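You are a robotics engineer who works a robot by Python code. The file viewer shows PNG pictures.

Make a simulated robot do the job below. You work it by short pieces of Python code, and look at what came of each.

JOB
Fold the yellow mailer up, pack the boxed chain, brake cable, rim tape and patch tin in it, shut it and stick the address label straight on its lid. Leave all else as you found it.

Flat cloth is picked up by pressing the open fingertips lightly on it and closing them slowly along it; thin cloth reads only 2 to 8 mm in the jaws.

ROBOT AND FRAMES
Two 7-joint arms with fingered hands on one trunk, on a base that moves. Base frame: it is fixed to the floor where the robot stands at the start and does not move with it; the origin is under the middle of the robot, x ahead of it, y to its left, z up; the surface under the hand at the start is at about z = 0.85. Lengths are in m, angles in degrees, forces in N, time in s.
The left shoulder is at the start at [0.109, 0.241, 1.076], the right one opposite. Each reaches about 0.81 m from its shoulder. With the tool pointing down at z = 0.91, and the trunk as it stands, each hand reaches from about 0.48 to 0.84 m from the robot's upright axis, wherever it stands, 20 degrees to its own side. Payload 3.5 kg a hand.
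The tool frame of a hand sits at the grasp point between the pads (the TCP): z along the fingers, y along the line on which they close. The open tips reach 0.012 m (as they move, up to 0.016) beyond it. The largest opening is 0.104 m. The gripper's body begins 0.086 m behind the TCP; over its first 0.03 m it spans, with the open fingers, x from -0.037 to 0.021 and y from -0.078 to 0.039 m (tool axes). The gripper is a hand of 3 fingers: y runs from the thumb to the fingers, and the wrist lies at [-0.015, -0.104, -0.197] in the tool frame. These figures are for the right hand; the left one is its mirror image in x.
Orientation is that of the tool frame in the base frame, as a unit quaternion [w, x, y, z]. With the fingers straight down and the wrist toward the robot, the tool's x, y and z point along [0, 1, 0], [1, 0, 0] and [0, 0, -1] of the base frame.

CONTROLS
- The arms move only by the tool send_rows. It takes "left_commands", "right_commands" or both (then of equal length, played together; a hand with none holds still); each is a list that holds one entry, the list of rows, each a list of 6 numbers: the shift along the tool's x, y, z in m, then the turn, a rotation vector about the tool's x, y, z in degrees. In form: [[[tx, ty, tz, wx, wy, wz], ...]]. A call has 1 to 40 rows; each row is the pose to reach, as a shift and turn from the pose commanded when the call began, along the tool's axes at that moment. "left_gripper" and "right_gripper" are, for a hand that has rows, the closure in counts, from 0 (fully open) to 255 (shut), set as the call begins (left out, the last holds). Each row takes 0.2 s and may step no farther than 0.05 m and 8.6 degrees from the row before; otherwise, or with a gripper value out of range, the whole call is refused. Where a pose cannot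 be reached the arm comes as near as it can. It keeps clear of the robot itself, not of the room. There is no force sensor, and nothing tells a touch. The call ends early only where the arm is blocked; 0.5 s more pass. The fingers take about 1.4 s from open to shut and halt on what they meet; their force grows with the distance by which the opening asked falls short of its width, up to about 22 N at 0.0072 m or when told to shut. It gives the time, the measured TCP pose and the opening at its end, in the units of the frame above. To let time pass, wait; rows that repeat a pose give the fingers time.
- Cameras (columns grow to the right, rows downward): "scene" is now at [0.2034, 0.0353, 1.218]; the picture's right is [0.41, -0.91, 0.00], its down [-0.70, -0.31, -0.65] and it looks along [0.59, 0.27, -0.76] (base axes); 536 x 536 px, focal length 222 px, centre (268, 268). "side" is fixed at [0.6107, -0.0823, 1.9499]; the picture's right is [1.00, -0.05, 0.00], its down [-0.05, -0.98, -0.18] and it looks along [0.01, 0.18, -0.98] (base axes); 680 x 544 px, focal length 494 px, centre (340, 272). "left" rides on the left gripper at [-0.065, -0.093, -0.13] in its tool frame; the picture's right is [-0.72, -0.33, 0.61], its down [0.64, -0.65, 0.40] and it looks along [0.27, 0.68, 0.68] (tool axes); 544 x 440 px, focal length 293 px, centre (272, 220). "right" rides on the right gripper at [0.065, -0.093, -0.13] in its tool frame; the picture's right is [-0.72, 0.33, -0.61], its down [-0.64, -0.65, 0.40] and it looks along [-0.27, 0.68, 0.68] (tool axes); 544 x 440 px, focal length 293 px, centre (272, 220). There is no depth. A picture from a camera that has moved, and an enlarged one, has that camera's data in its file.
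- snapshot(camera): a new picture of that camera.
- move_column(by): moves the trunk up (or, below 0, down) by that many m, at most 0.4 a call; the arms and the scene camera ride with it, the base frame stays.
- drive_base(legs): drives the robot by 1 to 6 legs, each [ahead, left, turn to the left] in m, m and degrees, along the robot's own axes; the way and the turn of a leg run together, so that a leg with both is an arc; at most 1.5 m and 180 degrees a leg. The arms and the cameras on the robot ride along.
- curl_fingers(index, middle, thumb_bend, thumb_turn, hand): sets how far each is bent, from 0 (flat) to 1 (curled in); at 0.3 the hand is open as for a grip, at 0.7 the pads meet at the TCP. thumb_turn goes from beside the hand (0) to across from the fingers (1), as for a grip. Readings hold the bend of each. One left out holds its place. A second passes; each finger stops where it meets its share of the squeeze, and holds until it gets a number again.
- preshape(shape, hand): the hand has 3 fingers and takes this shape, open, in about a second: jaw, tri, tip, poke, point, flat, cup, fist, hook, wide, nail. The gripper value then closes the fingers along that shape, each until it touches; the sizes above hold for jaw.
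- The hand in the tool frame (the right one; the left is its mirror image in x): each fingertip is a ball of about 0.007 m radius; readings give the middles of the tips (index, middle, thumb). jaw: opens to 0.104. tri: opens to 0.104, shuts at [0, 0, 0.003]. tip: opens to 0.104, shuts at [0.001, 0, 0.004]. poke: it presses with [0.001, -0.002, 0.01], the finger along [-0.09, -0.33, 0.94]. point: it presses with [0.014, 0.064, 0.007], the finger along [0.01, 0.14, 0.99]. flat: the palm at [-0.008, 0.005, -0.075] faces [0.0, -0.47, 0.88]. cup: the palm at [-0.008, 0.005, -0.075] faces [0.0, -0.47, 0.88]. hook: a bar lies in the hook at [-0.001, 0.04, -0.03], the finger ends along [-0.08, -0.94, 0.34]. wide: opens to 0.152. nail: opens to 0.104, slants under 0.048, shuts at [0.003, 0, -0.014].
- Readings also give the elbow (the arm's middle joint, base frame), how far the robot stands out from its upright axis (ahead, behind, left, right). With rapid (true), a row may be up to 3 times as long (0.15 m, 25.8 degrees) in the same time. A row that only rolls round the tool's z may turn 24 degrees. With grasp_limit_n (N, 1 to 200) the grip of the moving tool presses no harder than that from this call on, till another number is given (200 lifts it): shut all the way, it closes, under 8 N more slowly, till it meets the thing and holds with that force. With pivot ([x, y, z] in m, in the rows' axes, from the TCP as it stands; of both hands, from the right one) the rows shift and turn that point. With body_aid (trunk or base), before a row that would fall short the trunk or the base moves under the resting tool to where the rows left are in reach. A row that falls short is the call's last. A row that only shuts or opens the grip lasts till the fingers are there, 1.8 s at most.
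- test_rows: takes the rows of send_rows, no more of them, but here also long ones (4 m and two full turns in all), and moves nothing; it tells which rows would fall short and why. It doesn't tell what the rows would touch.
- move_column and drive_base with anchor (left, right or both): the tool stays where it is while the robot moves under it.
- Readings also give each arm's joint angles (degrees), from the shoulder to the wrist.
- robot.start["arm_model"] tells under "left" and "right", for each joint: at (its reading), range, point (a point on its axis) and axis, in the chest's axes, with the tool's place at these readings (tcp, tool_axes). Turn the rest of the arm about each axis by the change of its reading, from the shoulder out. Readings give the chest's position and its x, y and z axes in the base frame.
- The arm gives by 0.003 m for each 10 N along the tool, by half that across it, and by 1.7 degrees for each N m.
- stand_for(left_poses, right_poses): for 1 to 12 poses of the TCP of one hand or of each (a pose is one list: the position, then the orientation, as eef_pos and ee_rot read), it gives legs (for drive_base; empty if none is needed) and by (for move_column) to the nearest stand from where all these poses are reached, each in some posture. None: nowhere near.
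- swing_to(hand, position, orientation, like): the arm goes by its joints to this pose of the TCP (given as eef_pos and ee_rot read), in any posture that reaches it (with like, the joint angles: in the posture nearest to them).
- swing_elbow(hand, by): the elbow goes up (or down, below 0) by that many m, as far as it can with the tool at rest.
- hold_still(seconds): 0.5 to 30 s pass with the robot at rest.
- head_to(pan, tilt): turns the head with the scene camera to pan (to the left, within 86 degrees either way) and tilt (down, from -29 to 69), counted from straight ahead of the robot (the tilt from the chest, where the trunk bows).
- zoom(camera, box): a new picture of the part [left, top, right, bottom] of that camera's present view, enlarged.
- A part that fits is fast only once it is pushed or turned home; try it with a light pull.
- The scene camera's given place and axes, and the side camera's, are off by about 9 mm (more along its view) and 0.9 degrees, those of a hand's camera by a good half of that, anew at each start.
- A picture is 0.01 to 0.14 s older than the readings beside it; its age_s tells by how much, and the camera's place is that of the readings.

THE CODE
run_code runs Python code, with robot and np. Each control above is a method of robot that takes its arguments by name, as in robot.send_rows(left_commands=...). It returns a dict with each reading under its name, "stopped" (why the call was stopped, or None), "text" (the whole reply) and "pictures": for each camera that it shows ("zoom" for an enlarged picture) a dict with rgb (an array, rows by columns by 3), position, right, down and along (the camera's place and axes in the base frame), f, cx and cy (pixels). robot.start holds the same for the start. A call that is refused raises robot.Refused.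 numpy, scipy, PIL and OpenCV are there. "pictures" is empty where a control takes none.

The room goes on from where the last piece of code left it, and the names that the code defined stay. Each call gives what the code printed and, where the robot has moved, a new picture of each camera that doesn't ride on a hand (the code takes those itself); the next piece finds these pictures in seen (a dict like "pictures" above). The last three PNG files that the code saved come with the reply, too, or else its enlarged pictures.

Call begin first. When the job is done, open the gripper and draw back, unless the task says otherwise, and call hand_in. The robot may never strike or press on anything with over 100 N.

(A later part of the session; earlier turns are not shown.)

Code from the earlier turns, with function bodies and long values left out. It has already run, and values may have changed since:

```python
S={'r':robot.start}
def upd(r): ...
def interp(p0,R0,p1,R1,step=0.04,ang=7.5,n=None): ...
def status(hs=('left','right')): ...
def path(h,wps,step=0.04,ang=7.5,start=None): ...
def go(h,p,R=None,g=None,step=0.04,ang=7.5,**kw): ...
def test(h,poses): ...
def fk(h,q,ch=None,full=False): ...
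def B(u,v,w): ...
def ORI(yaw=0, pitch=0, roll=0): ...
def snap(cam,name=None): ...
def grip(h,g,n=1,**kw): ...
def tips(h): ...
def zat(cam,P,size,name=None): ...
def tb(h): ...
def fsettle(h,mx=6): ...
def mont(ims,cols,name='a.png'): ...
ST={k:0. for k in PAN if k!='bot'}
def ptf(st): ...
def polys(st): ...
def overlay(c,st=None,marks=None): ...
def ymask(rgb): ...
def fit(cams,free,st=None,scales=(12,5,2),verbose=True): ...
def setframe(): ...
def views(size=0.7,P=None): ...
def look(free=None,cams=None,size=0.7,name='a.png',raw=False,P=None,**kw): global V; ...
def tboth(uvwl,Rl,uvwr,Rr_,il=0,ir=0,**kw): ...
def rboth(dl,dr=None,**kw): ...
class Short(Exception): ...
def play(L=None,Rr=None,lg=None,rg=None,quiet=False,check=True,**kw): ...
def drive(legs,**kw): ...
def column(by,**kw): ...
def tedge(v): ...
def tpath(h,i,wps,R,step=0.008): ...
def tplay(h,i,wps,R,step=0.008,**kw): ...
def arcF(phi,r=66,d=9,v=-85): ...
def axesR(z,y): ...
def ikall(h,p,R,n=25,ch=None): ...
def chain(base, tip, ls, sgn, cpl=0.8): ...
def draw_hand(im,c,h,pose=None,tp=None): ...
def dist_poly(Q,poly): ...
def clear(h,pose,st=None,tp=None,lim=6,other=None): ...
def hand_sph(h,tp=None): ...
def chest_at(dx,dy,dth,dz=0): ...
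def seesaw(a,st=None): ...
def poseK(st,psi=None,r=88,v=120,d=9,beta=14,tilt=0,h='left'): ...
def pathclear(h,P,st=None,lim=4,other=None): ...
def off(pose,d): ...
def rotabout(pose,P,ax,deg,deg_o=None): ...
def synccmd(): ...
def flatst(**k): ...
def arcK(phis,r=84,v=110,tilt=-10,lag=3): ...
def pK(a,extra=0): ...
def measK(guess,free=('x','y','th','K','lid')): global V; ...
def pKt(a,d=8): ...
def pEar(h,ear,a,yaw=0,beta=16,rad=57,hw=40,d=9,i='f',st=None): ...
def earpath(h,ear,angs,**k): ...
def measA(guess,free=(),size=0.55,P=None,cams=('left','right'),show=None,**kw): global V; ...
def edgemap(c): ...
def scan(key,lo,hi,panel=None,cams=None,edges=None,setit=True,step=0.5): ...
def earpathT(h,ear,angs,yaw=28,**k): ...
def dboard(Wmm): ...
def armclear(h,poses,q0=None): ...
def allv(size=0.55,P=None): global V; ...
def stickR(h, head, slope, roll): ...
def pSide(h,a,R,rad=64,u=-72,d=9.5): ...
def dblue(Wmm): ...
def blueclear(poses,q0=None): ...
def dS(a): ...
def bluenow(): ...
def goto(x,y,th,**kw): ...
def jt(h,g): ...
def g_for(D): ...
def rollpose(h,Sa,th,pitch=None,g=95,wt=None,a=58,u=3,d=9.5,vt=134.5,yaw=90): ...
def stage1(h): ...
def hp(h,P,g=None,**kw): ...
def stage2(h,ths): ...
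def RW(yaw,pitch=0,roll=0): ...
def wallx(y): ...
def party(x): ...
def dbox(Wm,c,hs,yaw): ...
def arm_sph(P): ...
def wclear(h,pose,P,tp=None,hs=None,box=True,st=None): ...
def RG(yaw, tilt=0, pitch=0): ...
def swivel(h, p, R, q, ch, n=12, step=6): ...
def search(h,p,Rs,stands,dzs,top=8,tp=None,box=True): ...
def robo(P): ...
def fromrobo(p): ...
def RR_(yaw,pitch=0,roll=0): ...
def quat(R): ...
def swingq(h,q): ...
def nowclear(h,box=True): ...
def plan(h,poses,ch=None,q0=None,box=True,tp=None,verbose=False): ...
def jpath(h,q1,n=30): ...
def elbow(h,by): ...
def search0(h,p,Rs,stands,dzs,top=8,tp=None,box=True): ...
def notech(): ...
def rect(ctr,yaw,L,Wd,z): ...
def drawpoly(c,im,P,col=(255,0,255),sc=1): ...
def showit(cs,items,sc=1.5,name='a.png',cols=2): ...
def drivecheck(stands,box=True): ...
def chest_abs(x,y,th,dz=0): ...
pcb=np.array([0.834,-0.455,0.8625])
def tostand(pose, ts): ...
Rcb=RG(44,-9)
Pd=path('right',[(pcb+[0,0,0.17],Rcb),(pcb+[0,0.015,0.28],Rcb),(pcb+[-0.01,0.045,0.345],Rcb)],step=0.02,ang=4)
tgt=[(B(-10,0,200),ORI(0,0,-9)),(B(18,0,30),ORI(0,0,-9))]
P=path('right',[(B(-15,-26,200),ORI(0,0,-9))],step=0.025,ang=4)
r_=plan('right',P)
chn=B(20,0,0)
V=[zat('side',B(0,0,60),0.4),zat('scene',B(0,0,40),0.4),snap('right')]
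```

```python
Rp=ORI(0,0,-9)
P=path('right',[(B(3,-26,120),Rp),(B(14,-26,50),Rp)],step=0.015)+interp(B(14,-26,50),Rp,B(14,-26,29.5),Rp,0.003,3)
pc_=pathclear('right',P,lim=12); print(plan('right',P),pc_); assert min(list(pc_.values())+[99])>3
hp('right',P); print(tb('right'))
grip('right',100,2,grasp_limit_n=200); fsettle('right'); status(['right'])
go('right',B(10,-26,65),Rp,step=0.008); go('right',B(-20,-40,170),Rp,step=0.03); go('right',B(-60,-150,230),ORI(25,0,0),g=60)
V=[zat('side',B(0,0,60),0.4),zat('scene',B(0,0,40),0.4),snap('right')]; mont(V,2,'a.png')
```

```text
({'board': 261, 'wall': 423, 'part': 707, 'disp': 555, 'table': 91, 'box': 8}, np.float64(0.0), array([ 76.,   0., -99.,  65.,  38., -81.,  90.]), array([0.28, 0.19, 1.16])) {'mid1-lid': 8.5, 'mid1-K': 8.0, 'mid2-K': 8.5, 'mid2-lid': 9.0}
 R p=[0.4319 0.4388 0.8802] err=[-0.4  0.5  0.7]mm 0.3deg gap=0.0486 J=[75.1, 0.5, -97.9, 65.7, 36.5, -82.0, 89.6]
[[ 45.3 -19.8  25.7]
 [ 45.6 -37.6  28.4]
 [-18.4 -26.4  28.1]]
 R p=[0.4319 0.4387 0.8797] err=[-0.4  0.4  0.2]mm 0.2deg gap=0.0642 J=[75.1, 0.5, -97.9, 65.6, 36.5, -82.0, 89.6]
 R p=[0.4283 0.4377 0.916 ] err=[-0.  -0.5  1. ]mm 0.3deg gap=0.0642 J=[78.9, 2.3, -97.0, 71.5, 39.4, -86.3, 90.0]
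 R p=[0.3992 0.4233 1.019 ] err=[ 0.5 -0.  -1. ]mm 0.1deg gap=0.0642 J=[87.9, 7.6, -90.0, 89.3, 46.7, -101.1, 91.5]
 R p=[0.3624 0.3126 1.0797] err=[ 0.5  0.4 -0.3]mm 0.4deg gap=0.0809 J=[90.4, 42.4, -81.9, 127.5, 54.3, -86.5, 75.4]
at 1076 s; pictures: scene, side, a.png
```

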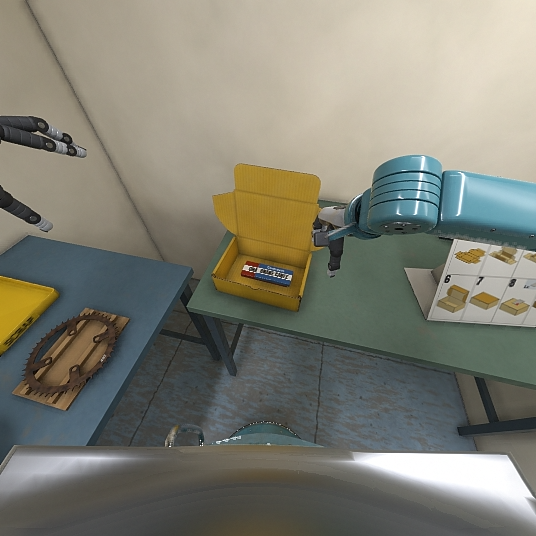

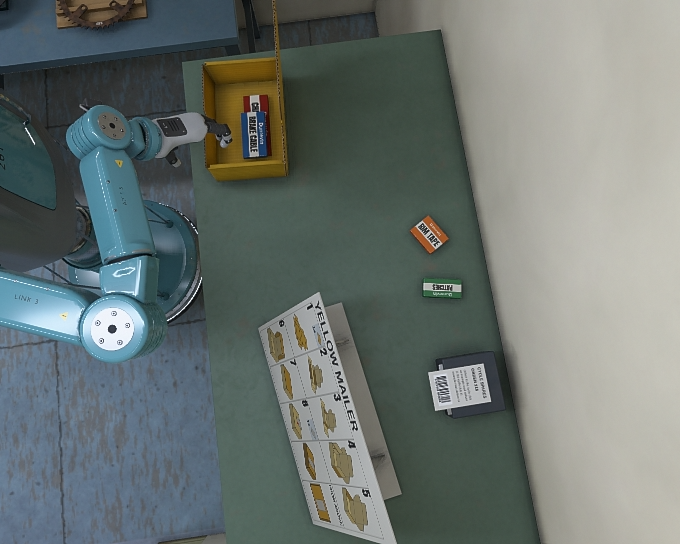

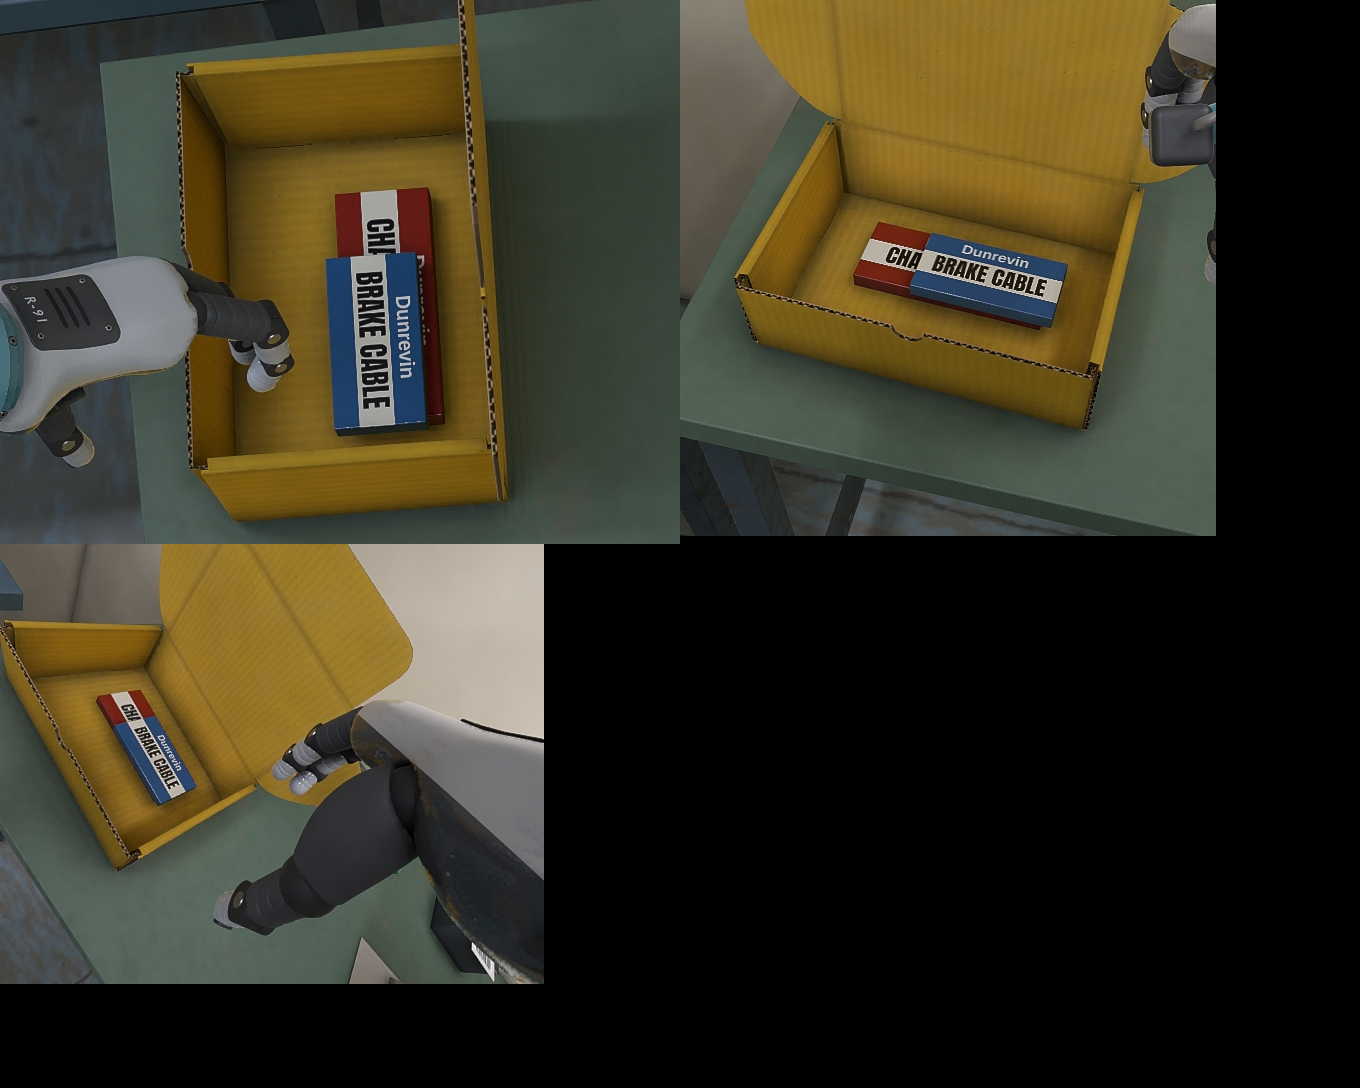

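```python
drive([[-0.08,-0.12,0]]); goto(*S['r']['robot x, y, heading'][:2],0)
Pp=jpath('right',[30,12,-5,134,25,-38,-15]); r_=plan('right',Pp); print(r_,test('right',Pp[:40])); assert min(r_[0].values())>40
hp('right',Pp); elbow('right',-0.08); print(robo(S['r']['right_elbow']),S['r']['stands out'])
stands=[(x,y,th) for x in (0.10,0.125) for y in (-0.18,-0.14,-0.1,-0.05) for th in (-25,-18,-10,0)]
ptp=np.array([0.8195,0.184,0.863]); ptn=np.array([0.838,0.061,0.863])
o1=search0('left',ptp,{0:RG(36.2),'-53':RG(-53.8)},stands,[-0.04,0.0,0.03],top=6,tp=jt('left',60)); print()
o2=search0('left',ptn,{0:RG(-5.2),'p':RG(-5.2,0,4)},stands,[-0.04,0.0,0.03],top=6,tp=jt('left',0))
```

```text
base [-0.1383, 0.1544, 17.9] None stands [0.522, 0.24, 0.601, 0.487]
base [-0.1396, 0.1518, 0.1] None stands [0.522, 0.24, 0.6, 0.488]
({'board': 172, 'wall': 555, 'part': 312, 'disp': 471, 'table': 301, 'box': 228}, np.float64(0.0), array([ 52.,  55., -44., 134., -27., -39.,  69.]), array([ 0.07, -0.33,  1.15])) every row is in reach
right fingertips at the last pose, as now bent (base frame): [[0.389, 0.014, 1.358], [0.393, -0.001, 1.363], [0.383, -0.021, 1.27]]
 R p=[ 0.3837 -0.0067  1.3162] err=[-1.1  0.5  0. ]mm 0.3deg gap=0.0809 J=[51.9, 54.0, -42.8, 134.1, -25.7, -39.4, 67.2]
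None [0.0619, -0.2692, 1.0678] [37.2, 38.1, -22.3, 133.9, -6.3, -33.0, 34.6]
[[ 0.2015 -0.421   1.0678]] [0.545, 0.24, 0.6, 0.49]
62 0 (0.1, -0.18, -25) 0.0 {'board': 84, 'wall': 62, 'part': 623, 'disp': 147, 'table': 76, 'box': 73} [ 45.  60. -49.  60.  37. -57.  70.] [0.46 0.19 1.14]
62 0 (0.1, -0.18, -25) 0.03 {'board': 76, 'wall': 62, 'part': 627, 'disp': 147, 'table': 76, 'box': 92} [ 45.  55. -50.  51.  35. -52.  69.] [0.47 0.17 1.16]
62 0 (0.1, -0.18, -18) 0.0 {'board': 76, 'wall': 62, 'part': 643, 'disp': 147, 'table': 76, 'box': 82} [ 54.  47. -50.  49.  32. -57.  63.] [0.46 0.17 1.13]
62 0 (0.1, -0.18, -10) -0.04 {'board': 77, 'wall': 62, 'part': 659, 'disp': 147, 'table': 76, 'box': 76} [ 65.  37. -53.  47.  30. -62.  58.] [0.45 0.17 1.1 ]
62 0 (0.1, -0.14, -25) 0.03 {'board': 89, 'wall': 62, 'part': 667, 'disp': 147, 'table': 76, 'box': 71} [ 45.  53. -51.  55.  31. -57.  73.] [0.47 0.2  1.15]
62 0 (0.1, -0.14, -18) 0.03 {'board': 78, 'wall': 62, 'part': 668, 'disp': 147, 'table': 76, 'box': 85} [ 54.  39. -52.  42.  28. -55.  66.] [0.46 0.18 1.15]

40 p (0.1, -0.18, -25) -0.04 {'board': 64, 'wall': 40, 'part': 610, 'disp': 103, 'table': 77, 'box': 51} [ 48.  63. -50.  73.  49. -43.  36.] [0.47 0.2  1.11]
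40 p (0.1, -0.18, -25) 0.0 {'board': 54, 'wall': 40, 'part': 610, 'disp': 103, 'table': 77, 'box': 77} [ 46.  57. -52.  64.  48. -38.  34.] [0.47 0.18 1.14]
40 p (0.1, -0.18, -25) 0.03 {'board': 46, 'wall': 40, 'part': 610, 'disp': 103, 'table': 77, 'box': 100} [ 46.  53. -54.  56.  49. -33.  31.] [0.47 0.16 1.15]
40 p (0.1, -0.18, -18) -0.04 {'board': 59, 'wall': 40, 'part': 610, 'disp': 103, 'table': 77, 'box': 60} [ 56.  50. -52.  65.  47. -46.  29.] [0.46 0.18 1.1 ]
40 p (0.1, -0.18, -18) 0.0 {'board': 47, 'wall': 40, 'part': 610, 'disp': 103, 'table': 77, 'box': 89} [ 55.  45. -54.  54.  48. -39.  25.] [0.46 0.16 1.12]
40 p (0.1, -0.18, -10) -0.04 {'board': 48, 'wall': 40, 'part': 610, 'disp': 103, 'table': 77, 'box': 85} [ 64.  35. -55.  51.  47. -45.  21.] [0.45 0.16 1.09]
at 1085 s; pictures: scene, side
```

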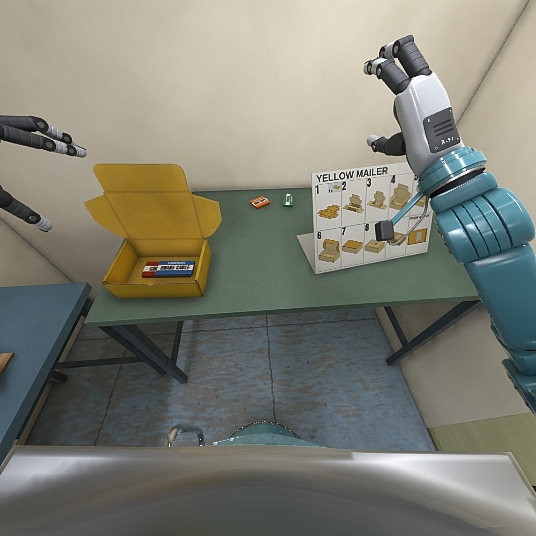

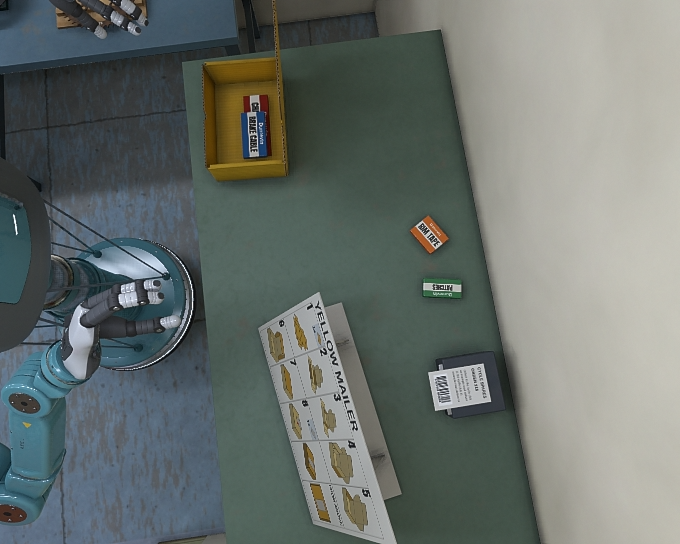

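```python
elbow('right',-0.06); print(robo(S['r']['right_elbow']),S['r']['stands out'])
P=path('left',[(fromrobo([0.56,0.36,1.23]),RR_(15,15))],step=0.035,ang=6); r_=plan('left',P); print(r_); assert min(r_[0].values())>40
hp('left',P,g=40); print(nowclear('left'))
drivecheck([(-0.14,0.05,0),(-0.14,-0.05,0),(-0.14,-0.05,-10),(-0.14,-0.05,-20),(-0.06,-0.08,-20),(0.03,-0.11,-20),(0.11,-0.14,-20)])
```

```text
None [0.0608, -0.1752, 1.011] [30.7, 17.1, -7.9, 133.9, 20.2, -35.7, -6.6]
[[ 0.2004 -0.327   1.011 ]] [0.545, 0.24, 0.601, 0.385]
({'board': 485, 'wall': 426, 'part': 999, 'disp': 738, 'table': 334, 'box': 84}, np.float64(0.2), array([ 73.,  53., -34., 107.,  43., -97.,  42.]), array([0.1 , 0.62, 1.21]))
 L p=[0.4204 0.5128 1.2301] err=[-0.   1.   0.1]mm 0.2deg gap=0.0911 J=[73.6, 52.9, -33.9, 106.4, 43.3, -96.5, 41.9]
({'board': 500, 'wall': 429, 'part': 1035, 'disp': 738, 'table': 335, 'box': 83}, array([0.102, 0.62 , 1.214]))
[-0.14  0.05  0.  ] [('left', array([0.42, 0.41, 1.23]), 'box', 83), ('right', array([ 0.38, -0.1 ,  1.32]), 'table', 259)]
[-0.14 -0.05  0.  ] [('left', array([0.42, 0.31, 1.23]), 'box', 95), ('right', array([ 0.38, -0.2 ,  1.32]), 'part', 263)]
[ -0.14  -0.05 -10.  ] [('left', array([0.47, 0.21, 1.23]), 'box', 152), ('right', array([ 0.35, -0.29,  1.32]), 'part', 239)]
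[ -0.14  -0.05 -20.  ] [('left', array([0.51, 0.1 , 1.23]), 'board', 131), ('right', array([ 0.3 , -0.38,  1.32]), 'part', 227)]
[ -0.06  -0.08 -20.  ] [('left', array([0.59, 0.07, 1.23]), 'board', 109), ('right', array([ 0.38, -0.41,  1.32]), 'part', 188)]
[  0.03  -0.11 -20.  ] [('left', array([0.68, 0.04, 1.23]), 'box', 104), ('right', array([ 0.47, -0.44,  1.32]), 'part', 148)]
[  0.11  -0.14 -20.  ] [('left', array([0.76, 0.01, 1.23]), 'box', 95), ('right', array([ 0.55, -0.47,  1.32]), 'part', 109)]
at 1088 s; pictures: scene, side
```

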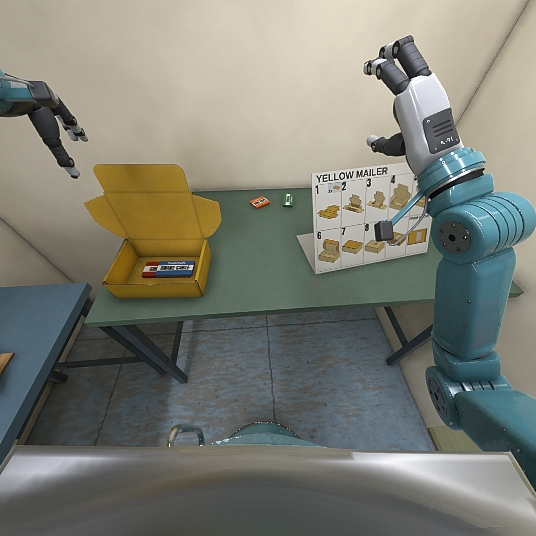

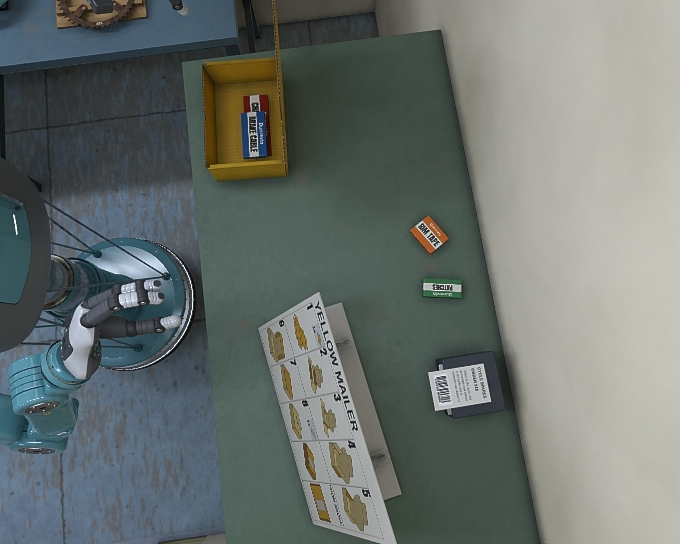

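```python
goto(-0.14,-0.05,-20); goto(0.11,-0.14,-20); upd(robot.head_to(pan=35,tilt=40))
Rtp=RG(36.2)
Pd=path('left',[(ptp+[-0.01,-0.02,0.24],RG(30,0,6)),(ptp+[0,0,0.09],Rtp),(ptp,Rtp)],step=0.04,ang=6)
print(plan('left',Pd,verbose=True),test('left',Pd))
```

```text
base [-0.1402, -0.0548, -20.1] None stands [0.621, 0.24, 0.548, 0.387]
base [0.1046, -0.1407, -20.4] None stands [0.621, 0.24, 0.549, 0.386]
[0.765 0.03  1.211] {'board': 149, 'wall': 124, 'part': 579, 'disp': 277, 'table': 297, 'box': 86} [ 71.  55. -34. 106.  42. -96.  45.] [0.49 0.23 1.21] 0.0
[0.772 0.052 1.193] {'board': 150, 'wall': 115, 'part': 589, 'disp': 268, 'table': 293, 'box': 79} [ 69.  57. -34. 104.  40. -96.  47.] [0.48 0.24 1.2 ] 0.0
[0.78  0.074 1.175] {'board': 152, 'wall': 106, 'part': 599, 'disp': 262, 'table': 289, 'box': 74} [ 66.  58. -34. 102.  38. -95.  50.] [0.48 0.24 1.2 ] 0.0
[0.787 0.097 1.157] {'board': 153, 'wall': 98, 'part': 611, 'disp': 258, 'table': 285, 'box': 70} [ 65.  59. -34. 100.  37. -95.  52.] [0.48 0.25 1.2 ] 0.0
[0.795 0.119 1.139] {'board': 150, 'wall': 90, 'part': 623, 'disp': 257, 'table': 282, 'box': 68} [ 63.  59. -34.  96.  35. -94.  54.] [0.47 0.25 1.19] 0.0
[0.802 0.142 1.121] {'board': 148, 'wall': 83, 'part': 636, 'disp': 258, 'table': 279, 'box': 67} [ 62.  59. -35.  93.  33. -93.  56.] [0.47 0.25 1.19] 0.0
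[0.81  0.164 1.103] {'board': 146, 'wall': 74, 'part': 650, 'disp': 261, 'table': 276, 'box': 67} [ 61.  59. -35.  88.  32. -93.  58.] [0.47 0.25 1.19] 0.0
[0.812 0.169 1.066] {'board': 133, 'wall': 72, 'part': 654, 'disp': 247, 'table': 264, 'box': 65} [ 57.  58. -35.  85.  31. -89.  60.] [0.47 0.25 1.18] 0.0
[0.814 0.174 1.028] {'board': 120, 'wall': 69, 'part': 659, 'disp': 237, 'table': 242, 'box': 63} [ 54.  57. -36.  82.  31. -85.  62.] [0.46 0.25 1.16] 0.0
[0.817 0.179 0.99 ] {'board': 110, 'wall': 66, 'part': 663, 'disp': 216, 'table': 204, 'box': 56} [ 52.  56. -37.  77.  30. -82.  64.] [0.46 0.24 1.15] 0.0
[0.82  0.184 0.953] {'board': 105, 'wall': 63, 'part': 668, 'disp': 195, 'table': 166, 'box': 50} [ 50.  53. -37.  72.  29. -77.  64.] [0.46 0.23 1.14] 0.1
[0.82  0.184 0.923] {'board': 99, 'wall': 63, 'part': 668, 'disp': 177, 'table': 136, 'box': 47} [ 48.  52. -38.  69.  28. -73.  65.] [0.46 0.23 1.13] 0.0
[0.82  0.184 0.893] {'board': 95, 'wall': 63, 'part': 668, 'disp': 160, 'table': 106, 'box': 45} [ 47.  50. -39.  65.  26. -69.  66.] [0.46 0.22 1.12] 0.0
[0.82  0.184 0.863] {'board': 93, 'wall': 63, 'part': 668, 'disp': 147, 'table': 76, 'box': 46} [ 46.  47. -40.  60.  24. -65.  67.] [0.46 0.21 1.11] 0.1
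({'board': 93, 'wall': 63, 'part': 579, 'disp': 147, 'table': 76, 'box': 45}, np.float64(0.1), array([ 46.,  47., -40.,  60.,  24., -65.,  67.]), array([0.46, 0.21, 1.11])) every row is in reach
left fingertips at the last pose, as now bent (base frame): [[0.864, 0.209, 0.858], [0.855, 0.224, 0.86], [0.779, 0.155, 0.861]]
at 1095 s; pictures: scene, side
```

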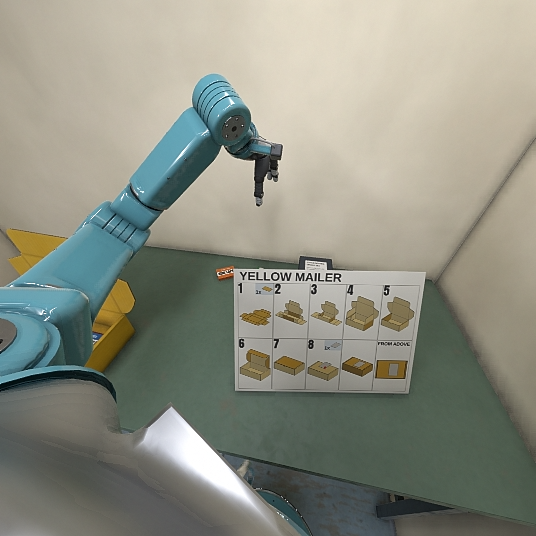

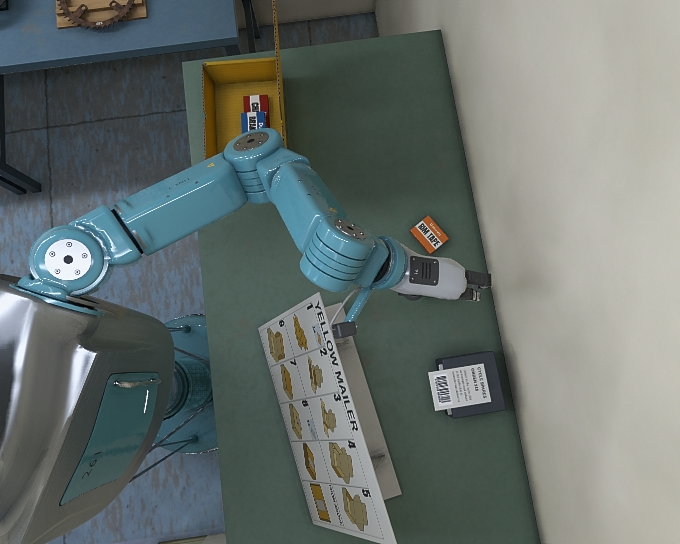

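```python
hp('left',Pd[:11]); print(nowclear('left'))
c=snap('left'); showit([c,zat('scene',ptp,0.3)],[(ptp,-53.8,0.068,0.055,0.866),(ptn,-5.2,0.0855,0.041,0.866)])
```

```text
L p=[0.8211 0.1839 0.955 ] err=[ 1.6 -0.1  2. ]mm 0.3deg gap=0.0912 J=[50.2, 52.8, -36.6, 71.5, 28.2, -77.8, 64.0]
({'board': 103, 'wall': 62, 'part': 667, 'disp': 195, 'table': 168, 'box': 50}, array([0.465, 0.231, 1.14 ]))
at 1097 s; pictures: scene, side, a.png
```

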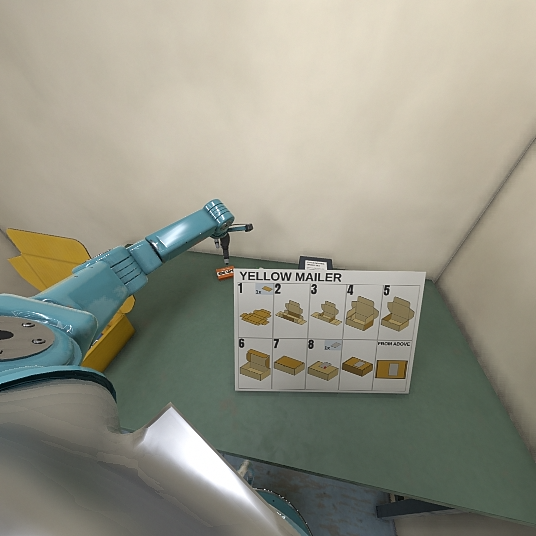

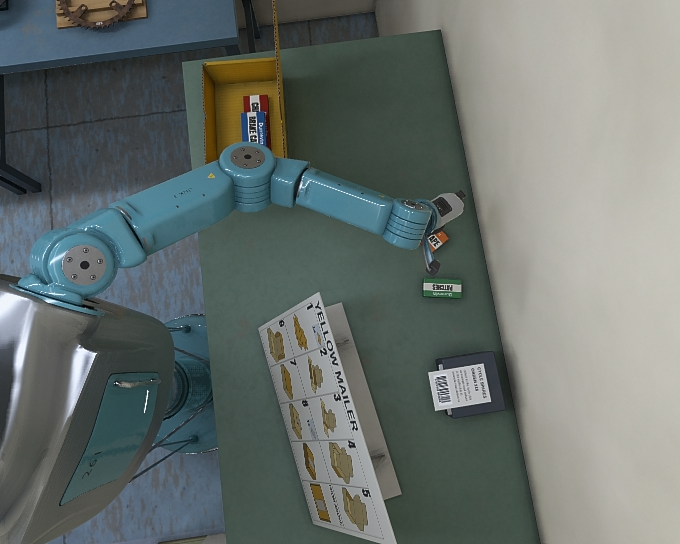

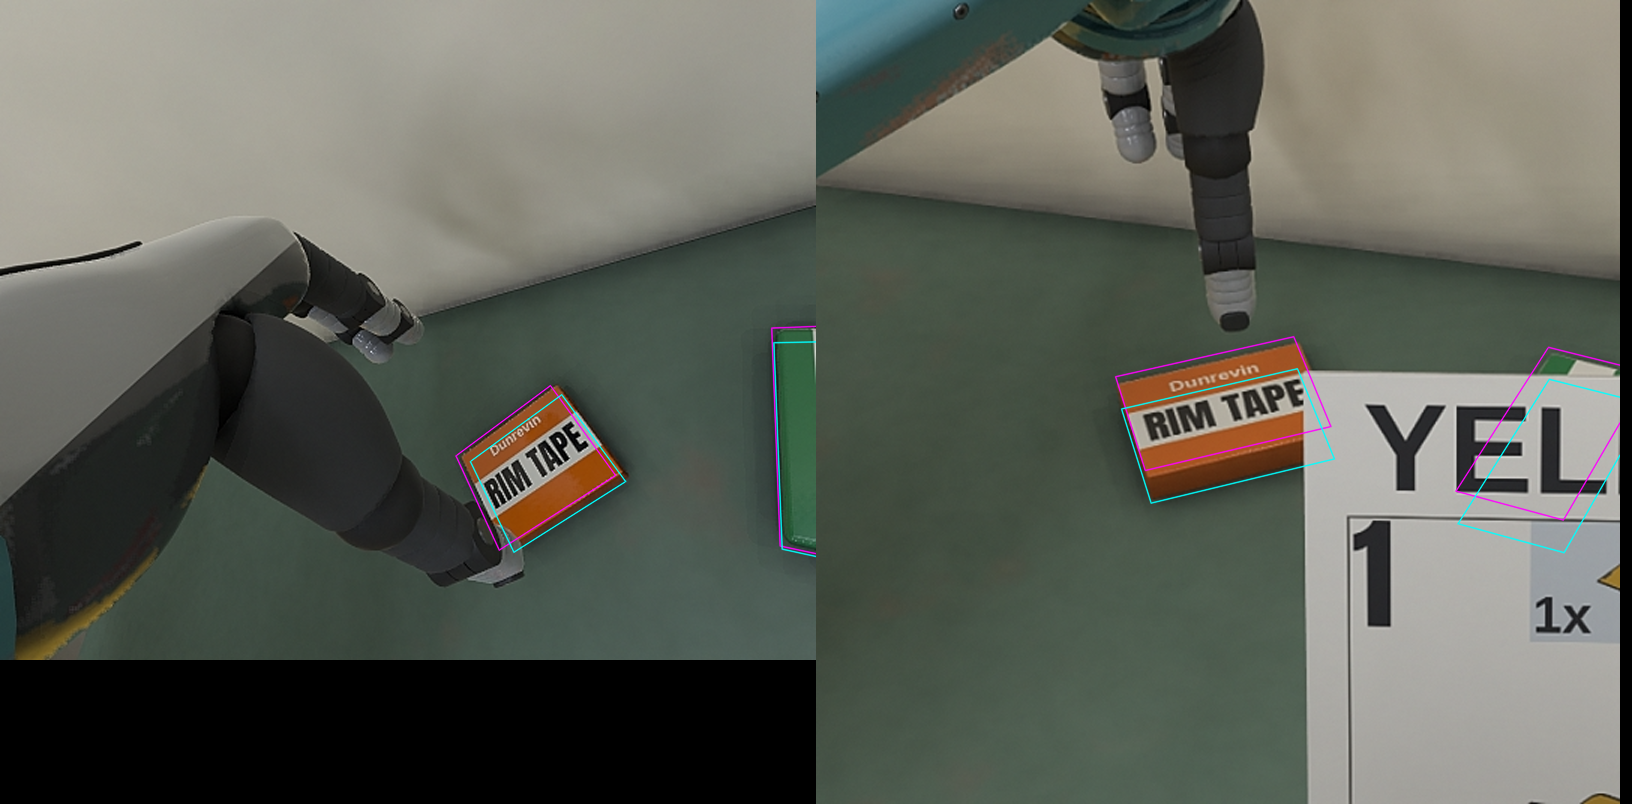

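```python
pg=ptp+[0,-0.002,-0.0005]
go('left',pg+[0,0,0.025],Rtp,step=0.02); go('left',pg,Rtp,step=0.006); print(tips('left'),nowclear('left'))
grip('left',112,2); fsettle('left'); status(['left'])
grip('left',175,2,grasp_limit_n=12); fsettle('left'); status(['left']); print(tips('left'))
go('left',pg+[0,0,0.03],Rtp,step=0.005); print(tips('left'))
mont([snap('left'),zat('scene',pg,0.3)],2,'a.png')
```

```text
L p=[0.82   0.1819 0.8886] err=[ 0.5 -0.1  1.1]mm 0.3deg gap=0.0912 J=[46.3, 48.2, -37.7, 63.6, 24.4, -68.9, 66.0]
 L p=[0.8222 0.182  0.8636] err=[2.7 0.  1.1]mm 0.3deg gap=0.0912 J=[45.5, 46.1, -38.1, 59.5, 23.0, -65.2, 66.4]
[[0.8654 0.206  0.8575]
 [0.8574 0.2213 0.8594]
 [0.7811 0.1523 0.8609]] ({'board': 90, 'wall': 61, 'part': 665, 'disp': 145, 'table': 77, 'box': 47}, array([0.462, 0.205, 1.107]))
 L p=[0.8222 0.1822 0.8638] err=[2.7 0.2 1.3]mm 0.3deg gap=0.0584 J=[45.5, 46.2, -38.1, 59.6, 23.0, -65.2, 66.4]
 L p=[0.8222 0.1822 0.8637] err=[2.7 0.2 1.2]mm 0.3deg gap=0.0481 J=[45.5, 46.2, -38.1, 59.5, 23.0, -65.2, 66.4]
[[0.8514 0.1963 0.8599]
 [0.8409 0.2098 0.8602]
 [0.7958 0.1626 0.8602]]
 L p=[0.8215 0.1832 0.8926] err=[2.  1.2 0.1]mm 0.4deg gap=0.0481 J=[47.0, 49.1, -38.9, 64.4, 25.4, -69.3, 66.5]
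[[0.8508 0.1972 0.8889]
 [0.8403 0.2108 0.8892]
 [0.7961 0.1637 0.8895]]
at 1105 s; pictures: scene, side, a.png
```

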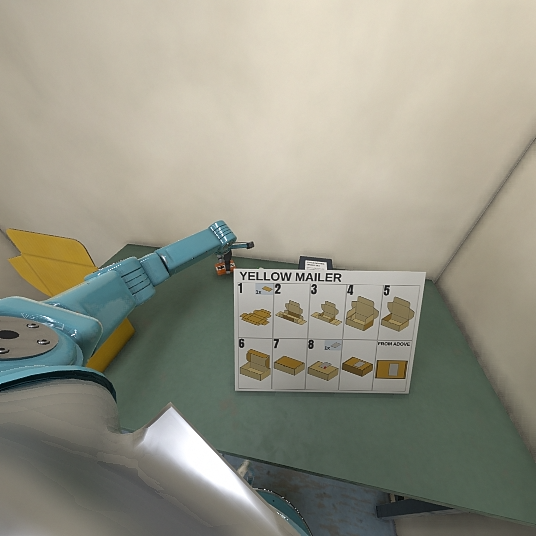

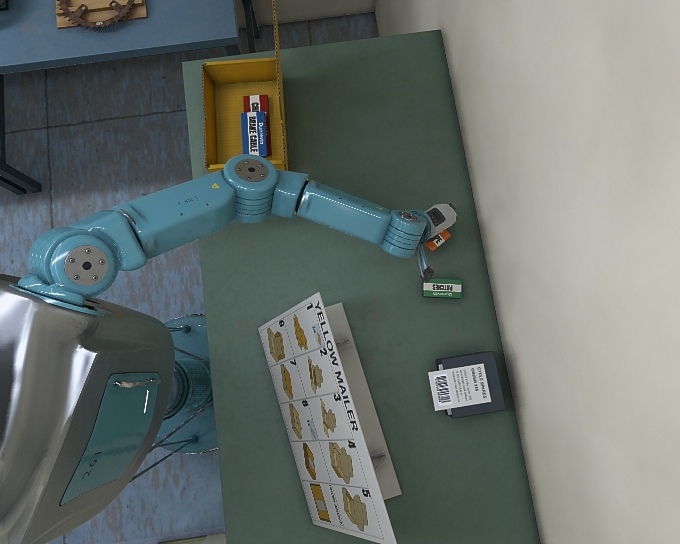

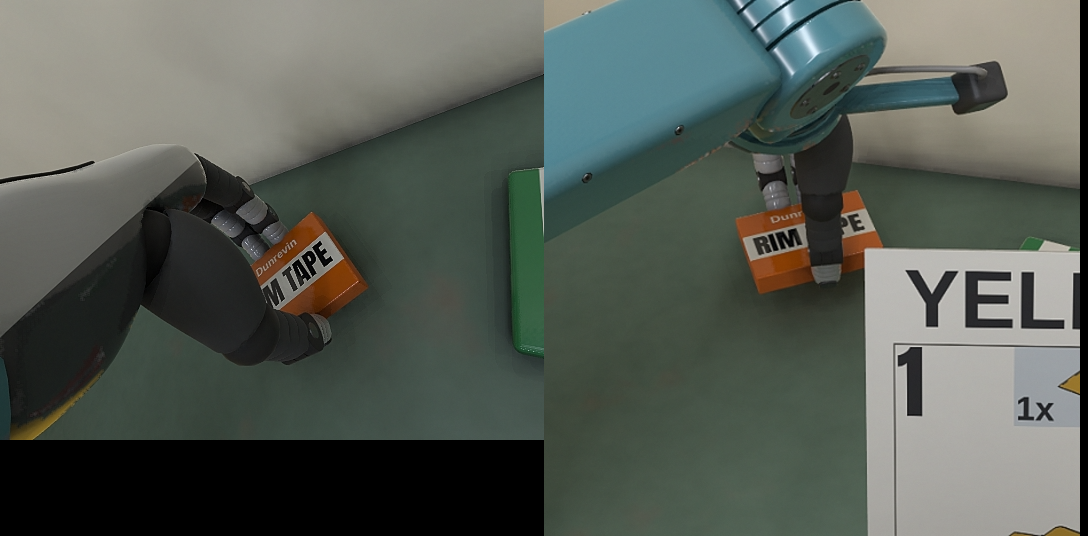

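```python
def safe(h,P,lim=25,g=None,box=True):
    r_=plan(h,P,box=box); print(r_)
    assert min(r_[0].values())>=lim and r_[1]<2,'too close'
    return hp(h,P,g)
def drivesafe(x,y,th,lim=30,n=8):
    x0,y0,t0=S['r']['robot x, y, heading']; m=999
    for st_ in [(x0+(x-x0)*t,y0+(y-y0)*t,t0) for t in np.linspace(0,1,n)]+[(x,y,t0+(th-t0)*t) for t in np.linspace(0,1,4)]:
        ch=chest_abs(*st_)
        for h in ('left','right'):
            p_,R_,P,ax=fk(h,np.array(S['r'][h+'_joint angles'],float),ch,True); c=wclear(h,(p_,R_),P); k=min(c,key=c.get)
            if c[k]<m: m=c[k]; w=(h,k,np.round(st_,2))
    print('drive clearance',m,w); assert m>=lim
    goto(x,y,th)
safe('left',path('left',[(pg+[0,0,0.12],Rtp),(np.array([0.75,0.13,1.08]),RG(10)),(np.array([0.68,0.15,1.08]),RG(-15))],step=0.025,ang=5))
drivesafe(-0.17,-0.02,-20)
drivesafe(-0.15,0.17,-8)
```

```text
({'board': 96, 'wall': 66, 'part': 658, 'disp': 170, 'table': 128, 'box': 46}, np.float64(0.1), array([ 32.,  98., -30., 114.,  77., -52.,  32.]), array([0.35, 0.35, 1.3 ]))
 L p=[0.6807 0.1518 1.0802] err=[0.7 1.8 0.2]mm 0.4deg gap=0.0484 J=[31.6, 98.8, -30.1, 113.9, 76.7, -50.9, 32.8]
drive clearance 43 ('left', 'box', array([ -0.09,  -0.05, -20.4 ]))
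base [-0.1659, -0.0186, -20.4] None stands [0.544, 0.24, 0.605, 0.386]
drive clearance 28 ('left', 'box', array([ -0.15,   0.17, -20.4 ]))
Traceback (most recent call last):
  File "code148", line 16, in <module>
    drivesafe(-0.15,0.17,-8)
    ~~~~~~~~~^^^^^^^^^^^^^^^
  File "code148", line 12, in drivesafe
    print('drive clearance',m,w); assert m>=lim
                                         ^^^^^^
AssertionError
at 1111 s; pictures: scene, side
```

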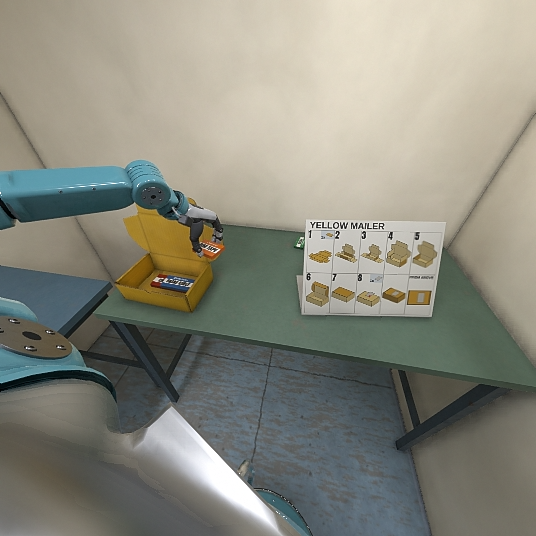

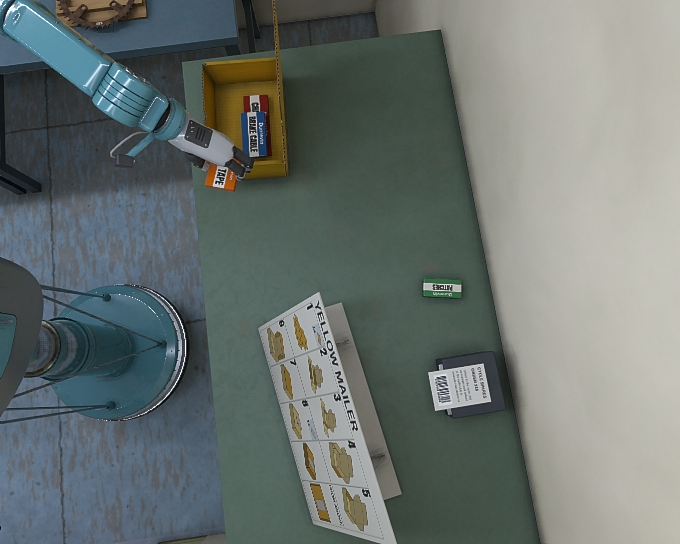

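```python
drivesafe(*S['r']['robot x, y, heading'][:2],-6); drivesafe(-0.11,0.10,-6)
safe('left',path('left',[(B(-10,-26,190),ORI(0))],step=0.025,ang=5))
V=[zat('side',B(0,0,60),0.4),zat('scene',B(0,0,40),0.4),snap('left')]
showit([dict(v,rgb=overlay(v)) for v in V],[(B(14,-26,0),ST['th']+90,0.109,0.0545,0.8805)],sc=1)
```

```text
drive clearance 62 ('left', 'box', array([ -0.17,  -0.02, -20.4 ]))
base [-0.1658, -0.0196, -6.0] None stands [0.545, 0.24, 0.604, 0.386]
drive clearance 77 ('left', 'box', array([-0.11,  0.1 , -6.  ]))
base [-0.1077, 0.105, -5.9] None stands [0.545, 0.24, 0.606, 0.385]
({'board': 408, 'wall': 446, 'part': 976, 'disp': 622, 'table': 253, 'box': 42}, np.float64(0.1), array([ 38.,  70., -28., 116.,  53., -75.,  43.]), array([0.08, 0.61, 1.18]))
 L p=[0.4076 0.4356 1.0408] err=[-0.7 -2.   0.8]mm 0.4deg gap=0.0484 J=[38.0, 70.8, -28.5, 116.4, 53.2, -74.7, 43.1]
at 1115 s; pictures: scene, side, a.png
```

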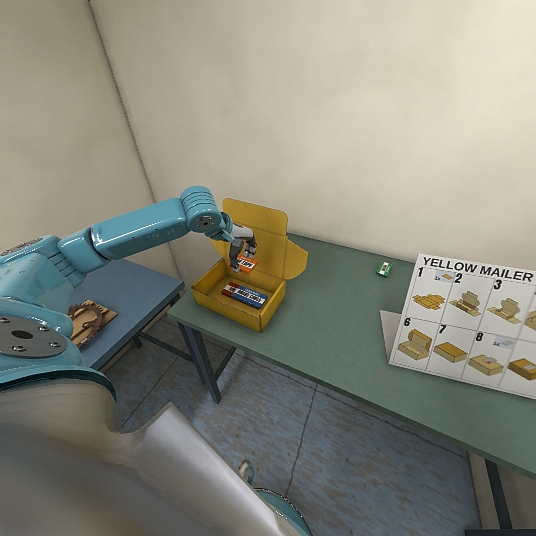

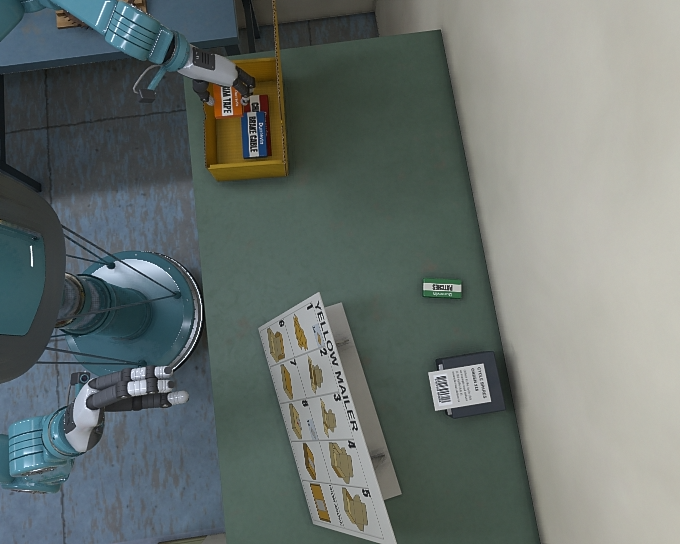

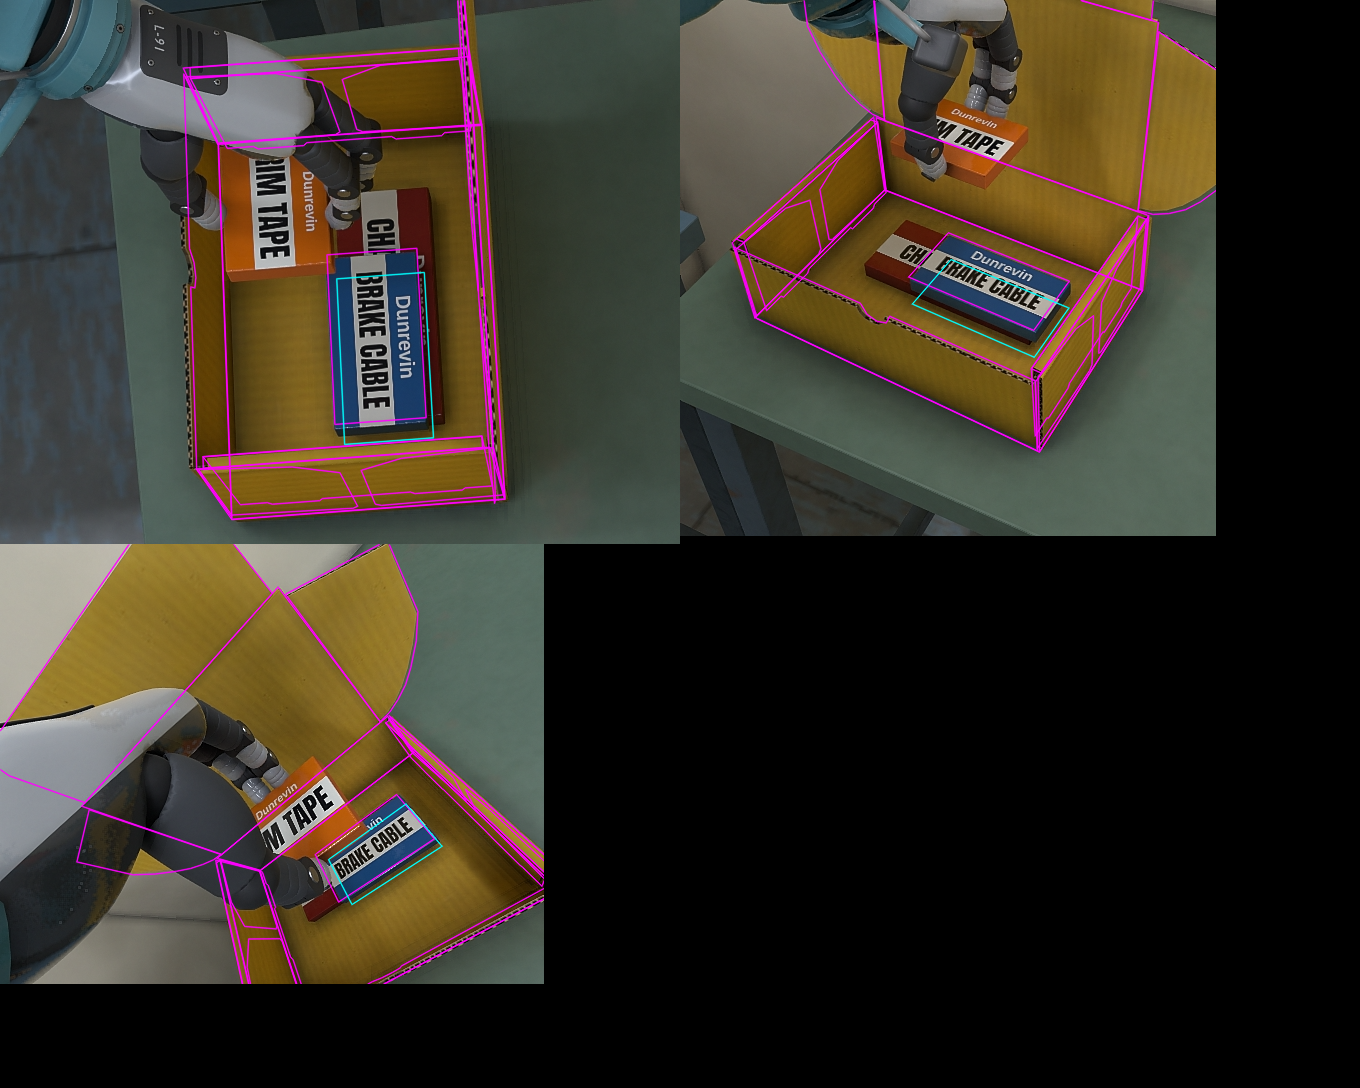

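```python
Rp=ORI(0)
P=path('left',[(B(3,-28,120),Rp),(B(12,-28,60),Rp)],step=0.015)+interp(B(12,-28,60),Rp,B(12,-28,43.0),Rp,0.003,3)
pc_=pathclear('left',P,lim=12); print(plan('left',P),pc_); assert min(list(pc_.values())+[99])>3
hp('left',P); print(tb('left'))
grip('left',100,2,grasp_limit_n=200); fsettle('left'); status(['left'])
go('left',B(9,-28,80),Rp,step=0.008); go('left',B(-25,-28,190),Rp,step=0.03); go('left',B(-60,-28,360),ORI(0,15),g=0)
V=[zat('side',B(0,0,60),0.4),zat('scene',B(0,0,40),0.4),snap('left')]; mont(V,2,'a.png')
```

```text
({'board': 377, 'wall': 424, 'part': 975, 'disp': 597, 'table': 106, 'box': 10}, np.float64(0.0), array([ 28.,  60., -36., 101.,  37., -57.,  42.]), array([0.08, 0.58, 1.12])) {'mid1-lid': 10.2, 'mid2-lid': 10.7, 'mid1-K': 10.1, 'mid2-K': 10.6}
 L p=[0.4299 0.4352 0.8922] err=[-0.5 -1.  -0.8]mm 0.4deg gap=0.0484 J=[27.7, 59.7, -35.3, 101.0, 37.2, -57.3, 41.9]
[[ 43.4 -35.1  38.3]
 [ 43.5 -18.5  38.9]
 [-20.6 -29.4  39. ]]
 L p=[0.4299 0.4352 0.8924] err=[-0.5 -1.  -0.6]mm 0.4deg gap=0.0634 J=[27.7, 59.7, -35.3, 101.0, 37.2, -57.4, 41.9]
 L p=[0.4275 0.4339 0.93  ] err=[ 0.1 -2.2  0. ]mm 0.4deg gap=0.0635 J=[29.5, 62.5, -33.5, 105.6, 40.6, -61.9, 42.3]
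 L p=[0.3912 0.4332 1.0401] err=[-2.2 -2.   0.1]mm 0.4deg gap=0.0635 J=[33.9, 73.5, -25.8, 120.3, 53.4, -74.0, 45.6]
 L p=[0.3574 0.4327 1.2094] err=[-1.  -1.4 -0.6]mm 0.2deg gap=0.0976 J=[44.3, 90.0, -13.3, 133.1, 67.6, -75.9, 52.0]
at 1125 s; pictures: scene, side, a.png
```

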